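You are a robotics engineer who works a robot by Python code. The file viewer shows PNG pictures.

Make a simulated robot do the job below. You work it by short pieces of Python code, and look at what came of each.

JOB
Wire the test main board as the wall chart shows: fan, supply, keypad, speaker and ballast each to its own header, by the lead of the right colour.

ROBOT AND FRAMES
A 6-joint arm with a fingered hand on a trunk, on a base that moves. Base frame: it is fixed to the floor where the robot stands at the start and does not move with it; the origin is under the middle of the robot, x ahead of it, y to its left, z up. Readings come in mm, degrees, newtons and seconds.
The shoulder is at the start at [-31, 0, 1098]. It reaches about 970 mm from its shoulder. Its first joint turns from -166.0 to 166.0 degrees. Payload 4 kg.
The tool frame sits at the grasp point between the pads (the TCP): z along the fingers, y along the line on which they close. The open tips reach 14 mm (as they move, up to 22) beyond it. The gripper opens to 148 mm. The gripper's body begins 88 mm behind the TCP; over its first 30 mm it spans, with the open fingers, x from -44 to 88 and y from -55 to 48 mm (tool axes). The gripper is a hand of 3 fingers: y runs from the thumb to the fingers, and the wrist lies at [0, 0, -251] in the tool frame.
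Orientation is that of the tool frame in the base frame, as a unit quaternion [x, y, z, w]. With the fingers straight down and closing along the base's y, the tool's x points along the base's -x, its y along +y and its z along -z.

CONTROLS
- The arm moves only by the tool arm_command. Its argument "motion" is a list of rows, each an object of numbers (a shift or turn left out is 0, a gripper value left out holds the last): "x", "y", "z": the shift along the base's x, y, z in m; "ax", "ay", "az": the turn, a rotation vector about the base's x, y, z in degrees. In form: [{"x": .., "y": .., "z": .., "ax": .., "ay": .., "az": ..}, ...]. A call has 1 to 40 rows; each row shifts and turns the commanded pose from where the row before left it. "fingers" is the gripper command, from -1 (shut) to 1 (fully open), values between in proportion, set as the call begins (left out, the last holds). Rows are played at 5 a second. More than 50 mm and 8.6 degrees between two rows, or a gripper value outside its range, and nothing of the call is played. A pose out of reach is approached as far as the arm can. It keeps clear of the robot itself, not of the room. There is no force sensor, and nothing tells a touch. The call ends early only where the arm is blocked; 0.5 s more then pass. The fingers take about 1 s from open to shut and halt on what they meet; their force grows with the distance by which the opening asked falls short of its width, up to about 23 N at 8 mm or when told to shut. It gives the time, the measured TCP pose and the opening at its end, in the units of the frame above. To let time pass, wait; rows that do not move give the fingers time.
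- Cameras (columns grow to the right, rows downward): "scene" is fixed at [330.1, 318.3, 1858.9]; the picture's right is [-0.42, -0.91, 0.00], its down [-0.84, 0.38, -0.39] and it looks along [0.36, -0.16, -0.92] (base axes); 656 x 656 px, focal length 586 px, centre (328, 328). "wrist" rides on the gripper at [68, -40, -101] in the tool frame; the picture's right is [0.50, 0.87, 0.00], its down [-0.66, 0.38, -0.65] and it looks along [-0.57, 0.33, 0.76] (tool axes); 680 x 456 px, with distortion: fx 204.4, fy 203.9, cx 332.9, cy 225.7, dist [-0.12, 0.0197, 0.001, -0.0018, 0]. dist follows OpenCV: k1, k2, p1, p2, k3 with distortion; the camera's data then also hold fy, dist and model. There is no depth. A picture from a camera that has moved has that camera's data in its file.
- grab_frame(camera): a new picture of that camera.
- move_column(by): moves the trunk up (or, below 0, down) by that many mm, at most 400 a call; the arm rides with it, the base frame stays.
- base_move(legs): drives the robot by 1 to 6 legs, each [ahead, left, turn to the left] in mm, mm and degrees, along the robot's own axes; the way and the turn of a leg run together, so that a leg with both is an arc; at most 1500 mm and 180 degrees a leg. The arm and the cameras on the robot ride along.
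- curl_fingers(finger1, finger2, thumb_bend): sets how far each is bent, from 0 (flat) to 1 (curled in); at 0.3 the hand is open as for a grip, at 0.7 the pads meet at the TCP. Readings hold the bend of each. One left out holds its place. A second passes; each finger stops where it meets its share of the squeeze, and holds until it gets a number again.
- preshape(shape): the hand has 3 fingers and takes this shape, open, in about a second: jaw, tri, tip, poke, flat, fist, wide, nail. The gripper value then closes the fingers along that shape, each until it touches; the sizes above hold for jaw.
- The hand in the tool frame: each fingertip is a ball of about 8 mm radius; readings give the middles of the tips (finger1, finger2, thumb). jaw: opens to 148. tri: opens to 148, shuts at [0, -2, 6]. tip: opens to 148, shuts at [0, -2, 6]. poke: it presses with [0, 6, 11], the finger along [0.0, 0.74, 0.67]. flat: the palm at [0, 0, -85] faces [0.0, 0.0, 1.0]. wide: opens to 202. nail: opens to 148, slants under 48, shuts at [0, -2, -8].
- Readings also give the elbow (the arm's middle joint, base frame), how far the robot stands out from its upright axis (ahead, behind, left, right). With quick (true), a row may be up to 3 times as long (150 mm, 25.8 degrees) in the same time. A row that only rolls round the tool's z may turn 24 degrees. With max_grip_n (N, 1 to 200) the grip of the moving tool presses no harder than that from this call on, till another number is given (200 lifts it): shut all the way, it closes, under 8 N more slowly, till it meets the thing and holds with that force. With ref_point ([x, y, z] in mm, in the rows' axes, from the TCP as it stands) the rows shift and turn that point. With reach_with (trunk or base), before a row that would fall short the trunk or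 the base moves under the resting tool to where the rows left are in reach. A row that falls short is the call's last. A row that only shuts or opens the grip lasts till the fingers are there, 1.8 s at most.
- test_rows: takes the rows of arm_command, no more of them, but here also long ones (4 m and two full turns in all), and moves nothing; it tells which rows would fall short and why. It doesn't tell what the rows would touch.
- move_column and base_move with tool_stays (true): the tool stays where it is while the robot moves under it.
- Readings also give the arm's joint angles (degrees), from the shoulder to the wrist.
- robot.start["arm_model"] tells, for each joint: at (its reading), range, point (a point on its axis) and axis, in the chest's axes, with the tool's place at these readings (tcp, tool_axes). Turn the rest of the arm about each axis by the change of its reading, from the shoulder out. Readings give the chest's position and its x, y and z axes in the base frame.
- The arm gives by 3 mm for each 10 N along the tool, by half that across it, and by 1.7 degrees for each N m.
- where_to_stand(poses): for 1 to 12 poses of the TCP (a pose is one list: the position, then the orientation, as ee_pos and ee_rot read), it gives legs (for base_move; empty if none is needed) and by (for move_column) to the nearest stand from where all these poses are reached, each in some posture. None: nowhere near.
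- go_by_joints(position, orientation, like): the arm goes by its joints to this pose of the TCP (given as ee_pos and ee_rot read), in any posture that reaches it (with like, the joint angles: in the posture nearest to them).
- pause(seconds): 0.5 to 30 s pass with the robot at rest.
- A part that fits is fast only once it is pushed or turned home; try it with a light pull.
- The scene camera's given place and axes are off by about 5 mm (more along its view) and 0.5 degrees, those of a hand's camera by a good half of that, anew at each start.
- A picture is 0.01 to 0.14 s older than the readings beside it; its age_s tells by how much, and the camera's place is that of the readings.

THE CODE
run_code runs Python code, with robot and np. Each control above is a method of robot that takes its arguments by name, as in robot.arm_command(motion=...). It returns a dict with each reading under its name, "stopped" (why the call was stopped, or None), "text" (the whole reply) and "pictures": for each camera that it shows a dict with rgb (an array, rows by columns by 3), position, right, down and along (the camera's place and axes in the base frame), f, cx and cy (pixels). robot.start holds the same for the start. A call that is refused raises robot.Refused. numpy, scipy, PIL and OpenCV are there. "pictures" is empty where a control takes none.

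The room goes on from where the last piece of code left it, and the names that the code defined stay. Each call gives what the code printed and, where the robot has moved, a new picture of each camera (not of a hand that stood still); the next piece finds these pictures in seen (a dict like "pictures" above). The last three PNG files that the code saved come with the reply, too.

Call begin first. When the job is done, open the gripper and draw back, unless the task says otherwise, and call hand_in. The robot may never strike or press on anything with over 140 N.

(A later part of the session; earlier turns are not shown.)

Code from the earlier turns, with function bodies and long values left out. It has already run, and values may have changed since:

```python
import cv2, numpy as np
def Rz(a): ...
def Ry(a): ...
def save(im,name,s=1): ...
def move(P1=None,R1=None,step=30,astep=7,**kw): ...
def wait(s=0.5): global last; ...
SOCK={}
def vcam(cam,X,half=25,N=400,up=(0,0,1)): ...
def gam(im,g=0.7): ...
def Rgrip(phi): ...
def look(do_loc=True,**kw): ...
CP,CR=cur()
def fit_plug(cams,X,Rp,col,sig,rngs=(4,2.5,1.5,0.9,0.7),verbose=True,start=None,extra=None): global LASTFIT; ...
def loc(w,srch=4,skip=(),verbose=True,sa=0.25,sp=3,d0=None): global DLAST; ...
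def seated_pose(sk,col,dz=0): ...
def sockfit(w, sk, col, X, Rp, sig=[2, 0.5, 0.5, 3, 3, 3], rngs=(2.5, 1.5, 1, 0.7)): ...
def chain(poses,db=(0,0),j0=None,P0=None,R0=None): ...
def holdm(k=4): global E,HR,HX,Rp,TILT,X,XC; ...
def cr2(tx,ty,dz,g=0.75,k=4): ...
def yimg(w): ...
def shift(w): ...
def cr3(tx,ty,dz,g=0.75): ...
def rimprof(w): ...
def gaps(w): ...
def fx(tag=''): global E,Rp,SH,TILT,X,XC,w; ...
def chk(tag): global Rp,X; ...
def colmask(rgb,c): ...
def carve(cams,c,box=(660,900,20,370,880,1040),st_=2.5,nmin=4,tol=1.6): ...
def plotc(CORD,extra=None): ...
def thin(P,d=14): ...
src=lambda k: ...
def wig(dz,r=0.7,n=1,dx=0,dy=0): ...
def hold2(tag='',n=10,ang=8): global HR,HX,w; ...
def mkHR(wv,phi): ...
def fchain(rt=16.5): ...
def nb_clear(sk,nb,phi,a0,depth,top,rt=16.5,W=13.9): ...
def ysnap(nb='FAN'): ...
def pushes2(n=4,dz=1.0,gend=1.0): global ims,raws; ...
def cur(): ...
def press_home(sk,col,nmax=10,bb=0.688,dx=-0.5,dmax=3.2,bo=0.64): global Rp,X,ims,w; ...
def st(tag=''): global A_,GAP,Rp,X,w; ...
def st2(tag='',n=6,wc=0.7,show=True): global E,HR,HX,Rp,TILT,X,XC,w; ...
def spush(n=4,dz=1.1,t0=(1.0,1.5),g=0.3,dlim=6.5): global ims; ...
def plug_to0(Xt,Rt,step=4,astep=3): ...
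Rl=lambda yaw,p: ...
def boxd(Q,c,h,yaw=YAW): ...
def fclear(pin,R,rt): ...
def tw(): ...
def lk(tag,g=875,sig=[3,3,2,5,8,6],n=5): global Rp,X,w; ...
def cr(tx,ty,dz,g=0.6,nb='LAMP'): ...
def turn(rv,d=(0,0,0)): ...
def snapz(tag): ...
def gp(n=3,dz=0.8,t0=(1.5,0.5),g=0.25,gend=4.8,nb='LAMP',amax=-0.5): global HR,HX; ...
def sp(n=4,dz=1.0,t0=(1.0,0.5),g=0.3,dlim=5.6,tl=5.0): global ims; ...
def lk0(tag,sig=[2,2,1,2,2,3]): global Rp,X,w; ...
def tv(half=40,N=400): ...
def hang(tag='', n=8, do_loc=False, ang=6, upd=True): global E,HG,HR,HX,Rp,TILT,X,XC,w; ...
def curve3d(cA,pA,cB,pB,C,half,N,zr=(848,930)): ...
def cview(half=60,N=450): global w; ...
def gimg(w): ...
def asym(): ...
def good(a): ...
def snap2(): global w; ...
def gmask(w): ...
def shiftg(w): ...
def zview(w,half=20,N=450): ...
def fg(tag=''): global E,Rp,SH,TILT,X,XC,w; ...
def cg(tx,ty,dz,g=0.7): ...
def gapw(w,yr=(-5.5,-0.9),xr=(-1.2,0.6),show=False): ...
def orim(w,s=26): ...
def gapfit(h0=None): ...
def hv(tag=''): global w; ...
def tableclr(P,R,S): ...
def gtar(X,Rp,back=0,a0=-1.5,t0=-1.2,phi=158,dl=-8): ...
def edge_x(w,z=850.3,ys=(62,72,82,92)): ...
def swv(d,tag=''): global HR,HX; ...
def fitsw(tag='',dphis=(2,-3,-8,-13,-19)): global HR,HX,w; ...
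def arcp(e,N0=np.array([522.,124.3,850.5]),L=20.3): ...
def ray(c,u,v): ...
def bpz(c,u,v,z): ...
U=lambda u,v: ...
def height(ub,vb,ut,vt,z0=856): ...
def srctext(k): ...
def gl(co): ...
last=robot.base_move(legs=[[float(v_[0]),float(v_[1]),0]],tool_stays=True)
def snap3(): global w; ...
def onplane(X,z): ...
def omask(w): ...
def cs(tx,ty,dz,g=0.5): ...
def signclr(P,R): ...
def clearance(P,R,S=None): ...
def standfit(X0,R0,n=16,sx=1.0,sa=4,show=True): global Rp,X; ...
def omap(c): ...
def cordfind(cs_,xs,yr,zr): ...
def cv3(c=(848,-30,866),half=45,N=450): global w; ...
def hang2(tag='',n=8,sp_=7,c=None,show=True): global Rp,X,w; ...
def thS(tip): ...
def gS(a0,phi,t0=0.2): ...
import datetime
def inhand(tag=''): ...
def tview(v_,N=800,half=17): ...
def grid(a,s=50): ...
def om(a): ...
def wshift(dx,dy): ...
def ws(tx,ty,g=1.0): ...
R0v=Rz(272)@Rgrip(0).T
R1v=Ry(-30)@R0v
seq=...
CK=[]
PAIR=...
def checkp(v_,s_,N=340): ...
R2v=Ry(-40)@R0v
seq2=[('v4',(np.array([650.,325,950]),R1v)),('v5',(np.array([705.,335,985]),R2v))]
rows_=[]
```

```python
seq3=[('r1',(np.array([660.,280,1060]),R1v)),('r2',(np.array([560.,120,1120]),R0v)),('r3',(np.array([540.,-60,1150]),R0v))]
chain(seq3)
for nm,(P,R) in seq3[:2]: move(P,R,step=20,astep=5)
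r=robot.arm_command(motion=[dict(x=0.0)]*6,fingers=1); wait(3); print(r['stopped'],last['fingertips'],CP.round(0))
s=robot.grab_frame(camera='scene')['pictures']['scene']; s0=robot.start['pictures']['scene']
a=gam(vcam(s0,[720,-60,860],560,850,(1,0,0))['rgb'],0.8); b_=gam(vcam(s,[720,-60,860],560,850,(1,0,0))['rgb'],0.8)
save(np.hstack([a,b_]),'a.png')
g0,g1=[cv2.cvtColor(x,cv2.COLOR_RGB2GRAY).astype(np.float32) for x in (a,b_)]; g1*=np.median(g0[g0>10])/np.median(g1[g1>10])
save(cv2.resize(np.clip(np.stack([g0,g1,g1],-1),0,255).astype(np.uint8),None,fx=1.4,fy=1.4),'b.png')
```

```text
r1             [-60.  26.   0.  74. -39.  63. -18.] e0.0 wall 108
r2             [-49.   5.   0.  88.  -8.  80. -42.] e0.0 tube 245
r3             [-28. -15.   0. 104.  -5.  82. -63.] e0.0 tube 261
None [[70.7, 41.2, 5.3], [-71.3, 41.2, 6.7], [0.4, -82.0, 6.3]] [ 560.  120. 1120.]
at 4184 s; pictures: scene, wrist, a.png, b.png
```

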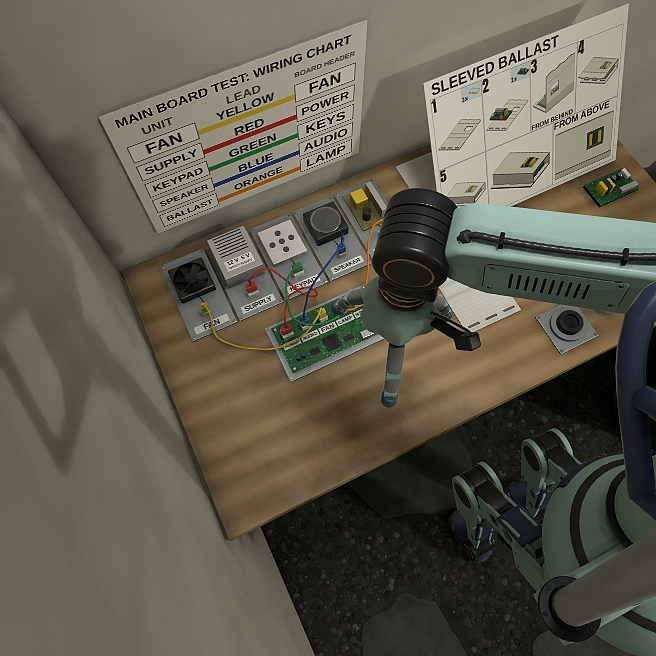

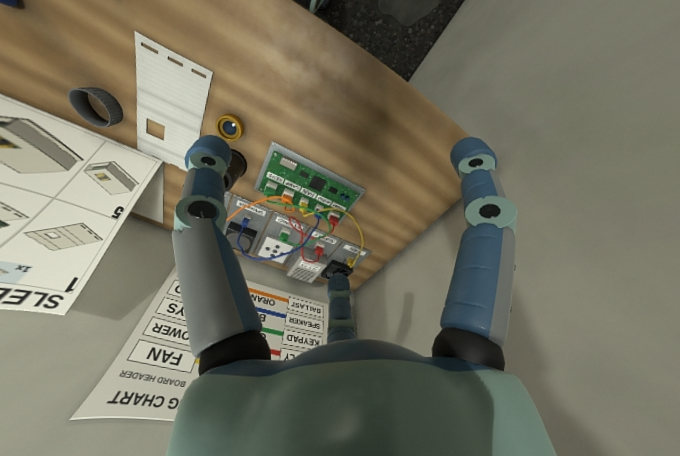

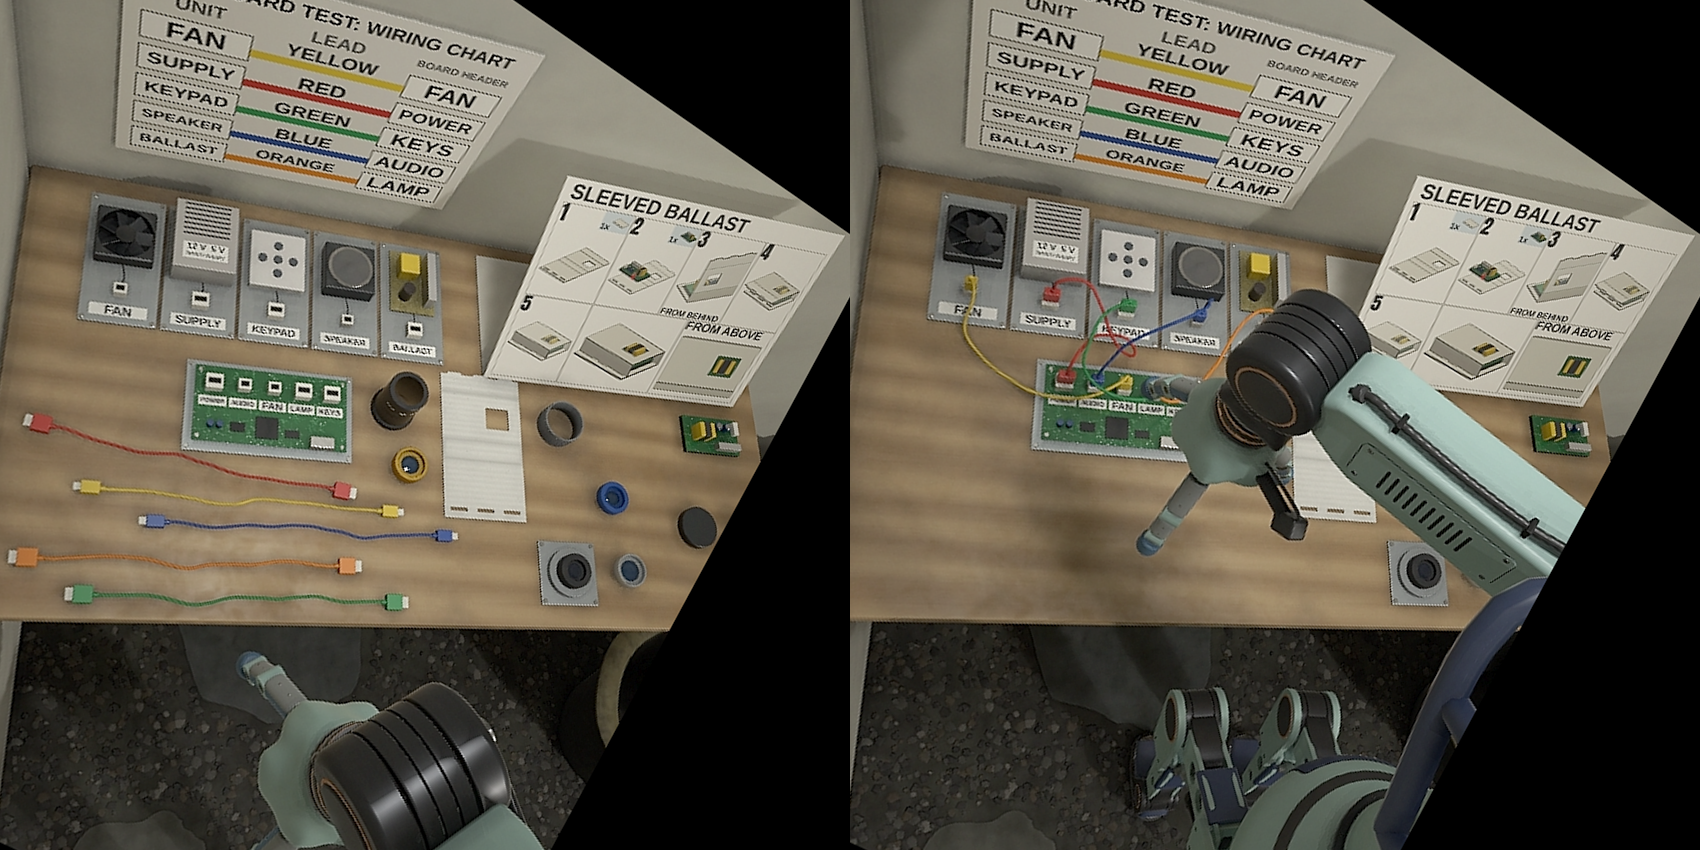

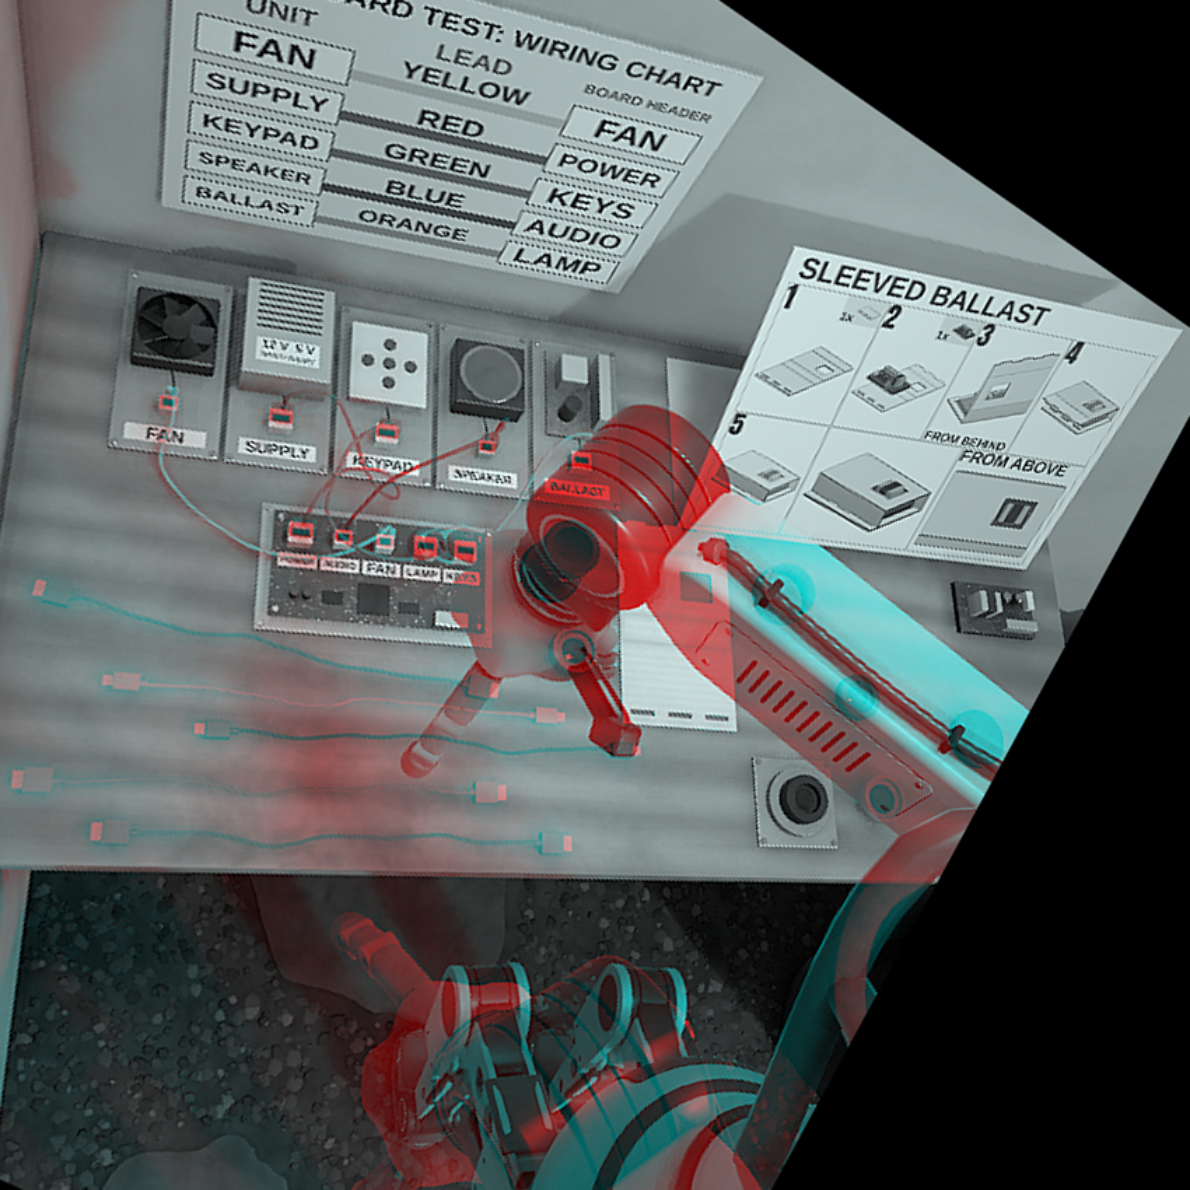

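```python
Pq=np.array([400.,210,1080]); chain([('r4',(Pq,R0v))])
move(Pq,R0v,step=20,astep=5); wait(3)
s=robot.grab_frame(camera='scene')['pictures']['scene']
b_=gam(vcam(s,[720,-60,860],560,850,(1,0,0))['rgb'],0.8)
save(np.hstack([a,b_]),'a.png')
g0,g1=[cv2.cvtColor(x,cv2.COLOR_RGB2GRAY).astype(np.float32) for x in (a,b_)]; g1*=np.median(g0[150:600])/np.median(g1[150:600])
save(cv2.resize(np.clip(np.stack([g0,g1,g1],-1),0,255).astype(np.uint8)[130:680],None,fx=1.8,fy=1.8),'b.png')
save(gam(vcam(s,[790,150,900],250,1000,(1,0,0))['rgb'],0.8),'c.png'); print(last['fingertips'],CP.round(0),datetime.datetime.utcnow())
```

```text
r4             [-72.   7.   0.  97. -10.  73. -16.] e0.0 wall 172
Traceback (most recent call last):
  File "code815", line 2, in <module>
    move(Pq,R0v,step=20,astep=5); wait(3)
    ~~~~^^^^^^^^^^^^^^^^^^^^^^^^
  File "code12", line 20, in move
    r=cmd(rows_to(CP,CR,P1,R1,step,astep),**kw)
  File "code63", line 28, in cmd
    return _cmd0(rows,test,**kw)
  File "code36", line 10, in cmd
    if 'every row is in reach' not in t: raise RuntimeError(t)
                                         ^^^^^^^^^^^^^^^^^^^^^
RuntimeError: would fall short: row 7, 8, 9, 10 (row 7: the arm would meet the robot's body; short by 19.0 mm and 0.0 degrees; no clear posture reaches the last pose from here; it does with the base 0.0 mm ahead and 100.0 to the left; it does with the tool turned by [-11.0, 10.0, 0.0] degrees about the base axes; with reach_with the robot looks for a place from which the rows are in reach)
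fingertips at the last pose, as now bent (base frame): [[326.0, 250.0, 1073.0], [468.0, 255.0, 1074.0], [402.0, 129.0, 1074.0]]
at 4184 s; pictures: scene, wrist
```

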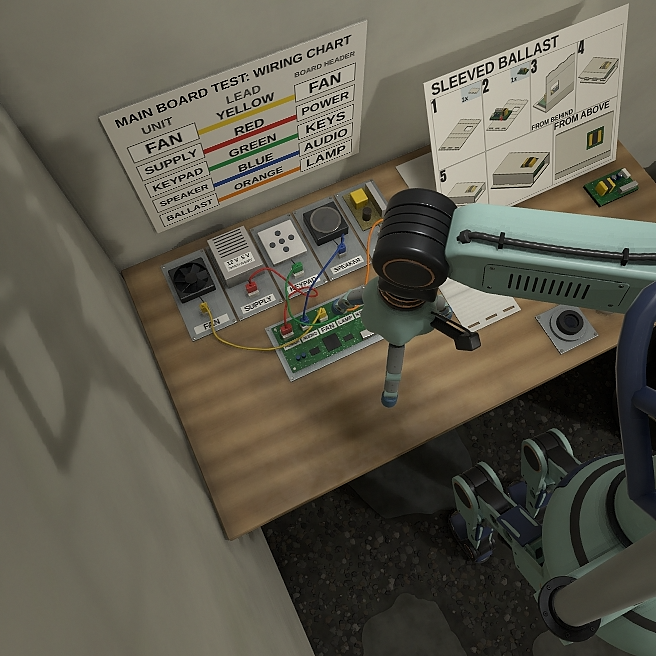

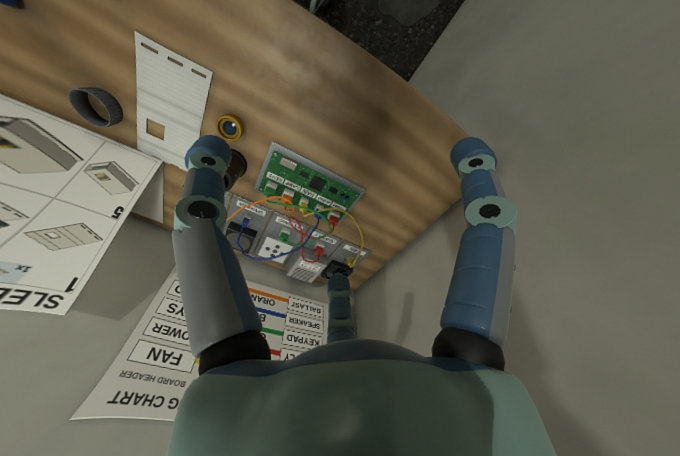

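```python
r=robot.base_move(legs=[[-230,80,0]]); print(r['stopped']); wait(3)
s=robot.grab_frame(camera='scene')['pictures']['scene']
b_=gam(vcam(s,[720,-60,860],560,850,(1,0,0))['rgb'],0.8)
save(np.hstack([a,b_]),'a.png')
g0,g1=[cv2.cvtColor(x,cv2.COLOR_RGB2GRAY).astype(np.float32) for x in (a,b_)]; g1*=np.median(g0[150:600])/np.median(g1[150:600])
save(cv2.resize(np.clip(np.stack([g0,g1,g1],-1),0,255).astype(np.uint8)[130:680],None,fx=1.8,fy=1.8),'b.png')
save(gam(vcam(s,[790,150,900],250,1000,(1,0,0))['rgb'],0.8),'c.png'); print(last['fingertips'], cur()[0].round(0))
```

```text
None
[[70.7, 41.2, 5.3], [-71.3, 41.2, 6.7], [0.4, -82.0, 6.3]] [ 326.  199. 1120.]
at 4189 s; pictures: scene, wrist, a.png, b.png, c.png
```

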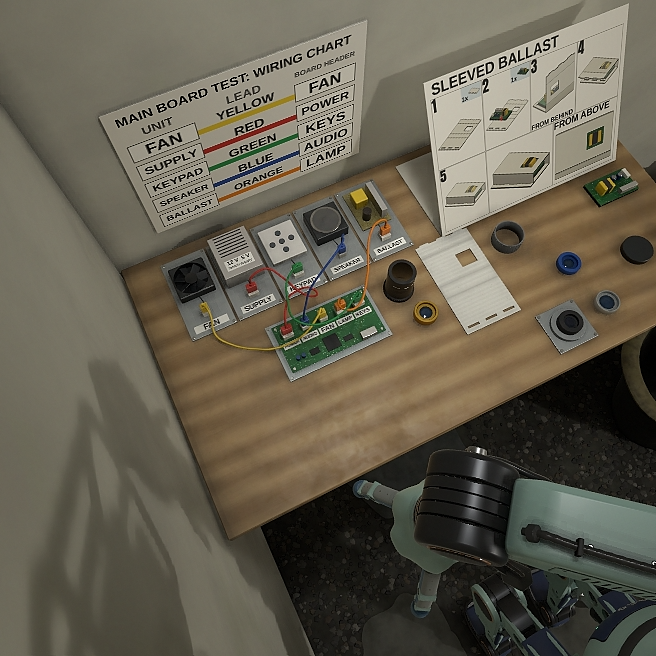

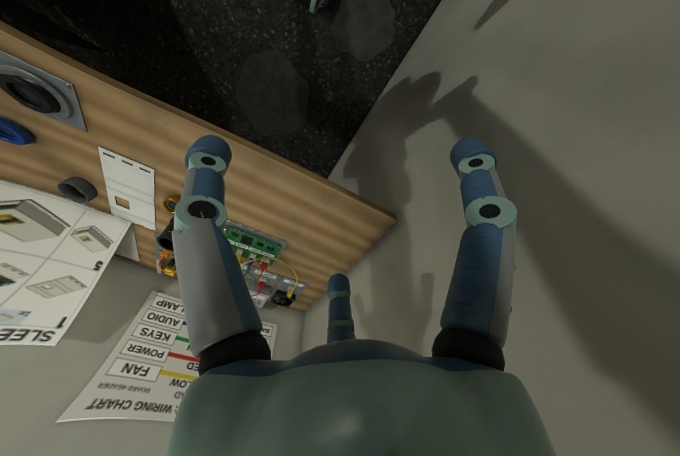

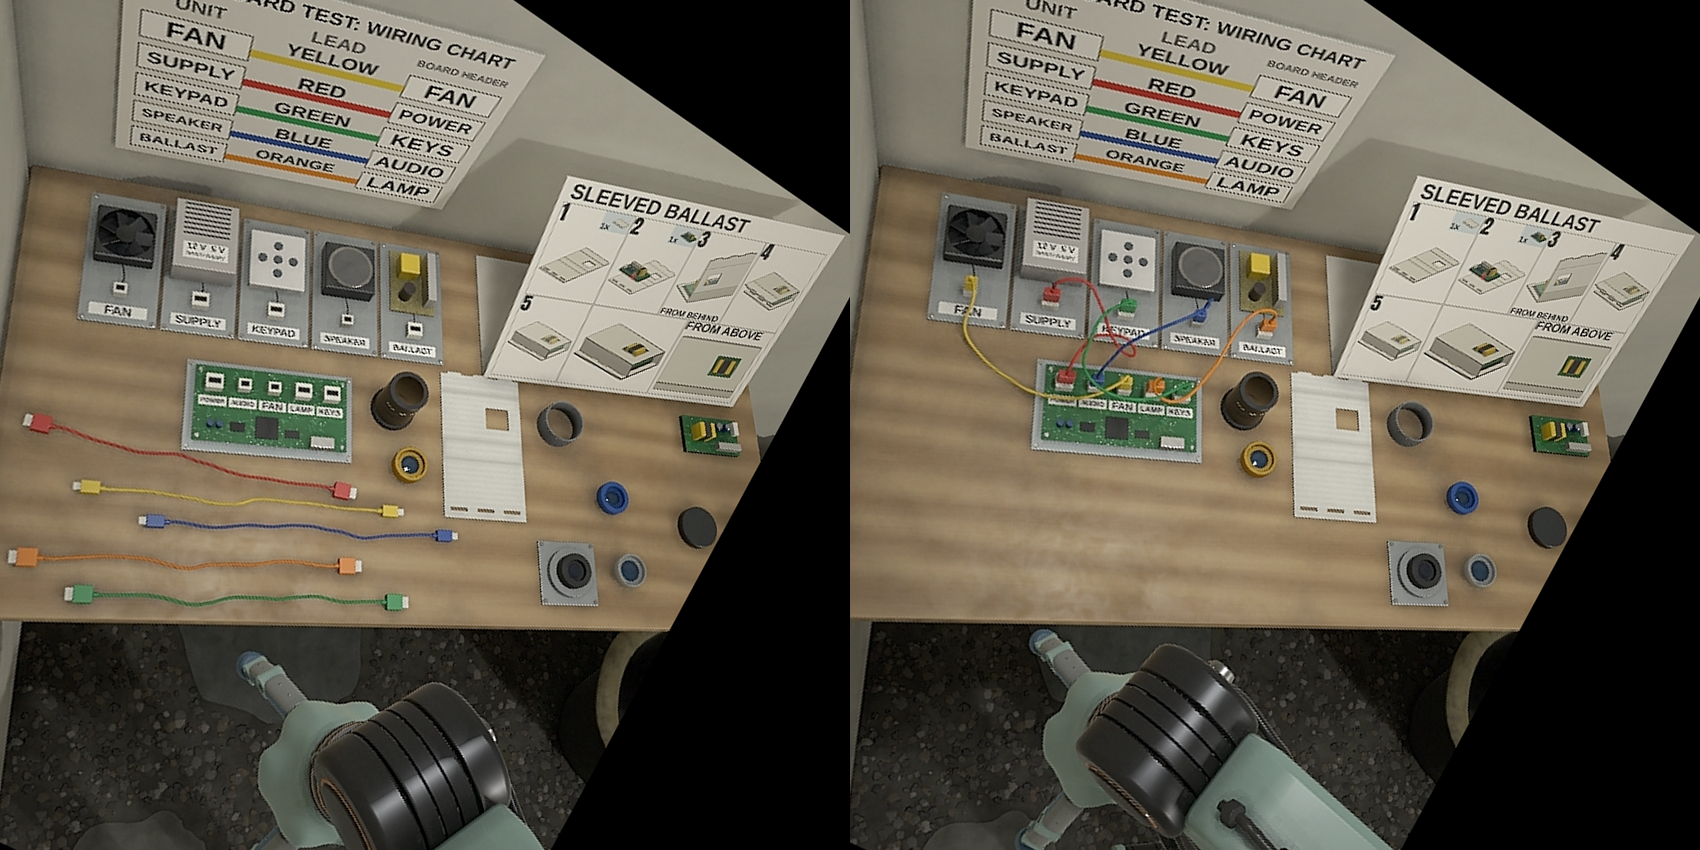

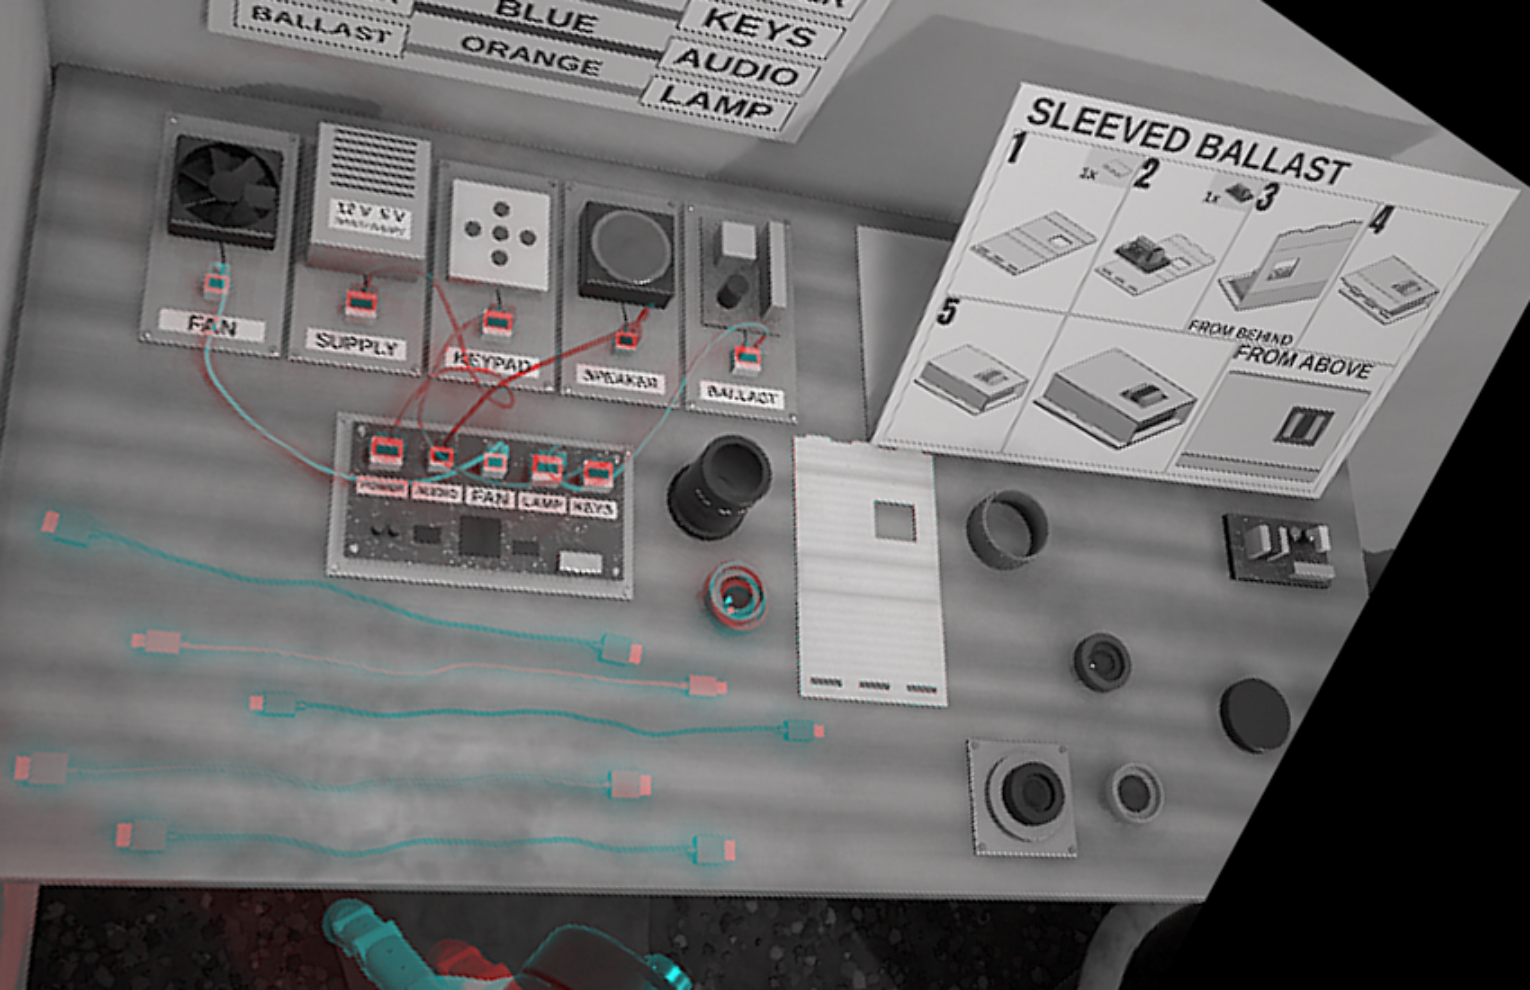

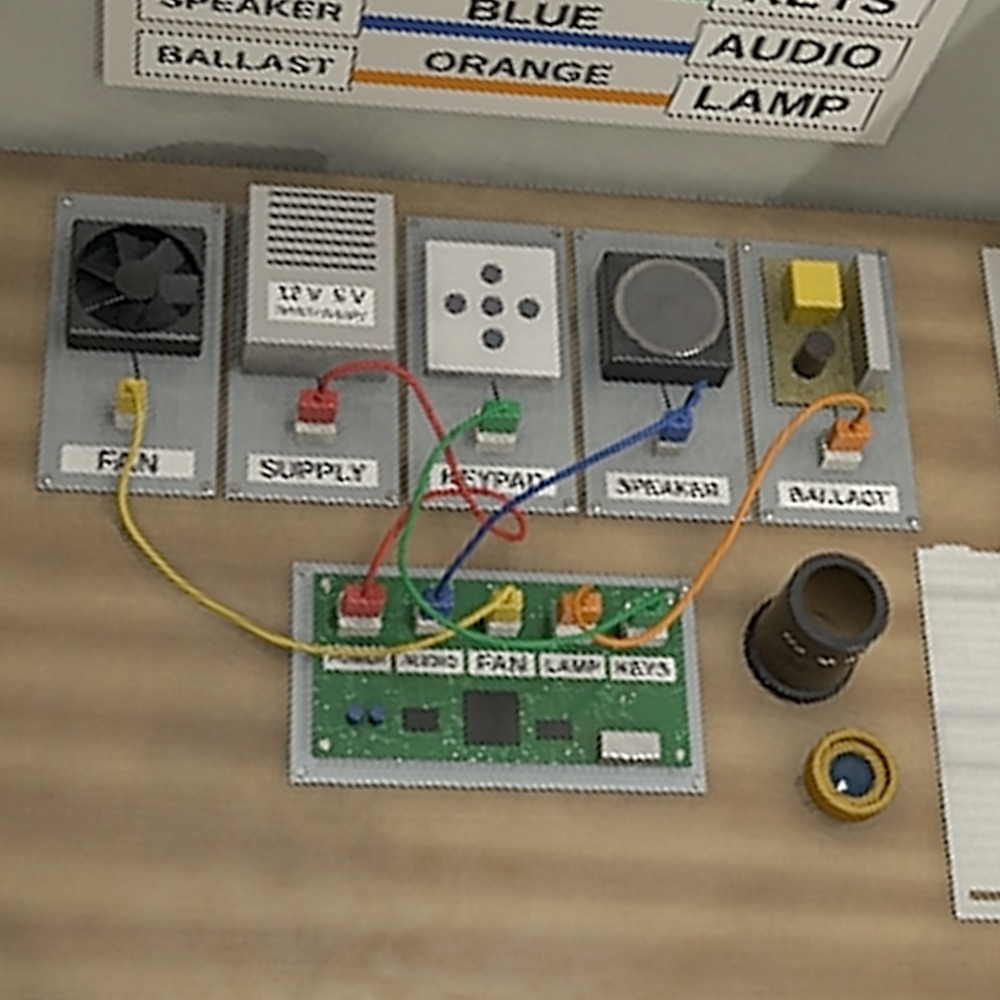

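Request:
hand_in()

```text
Handed in.
```

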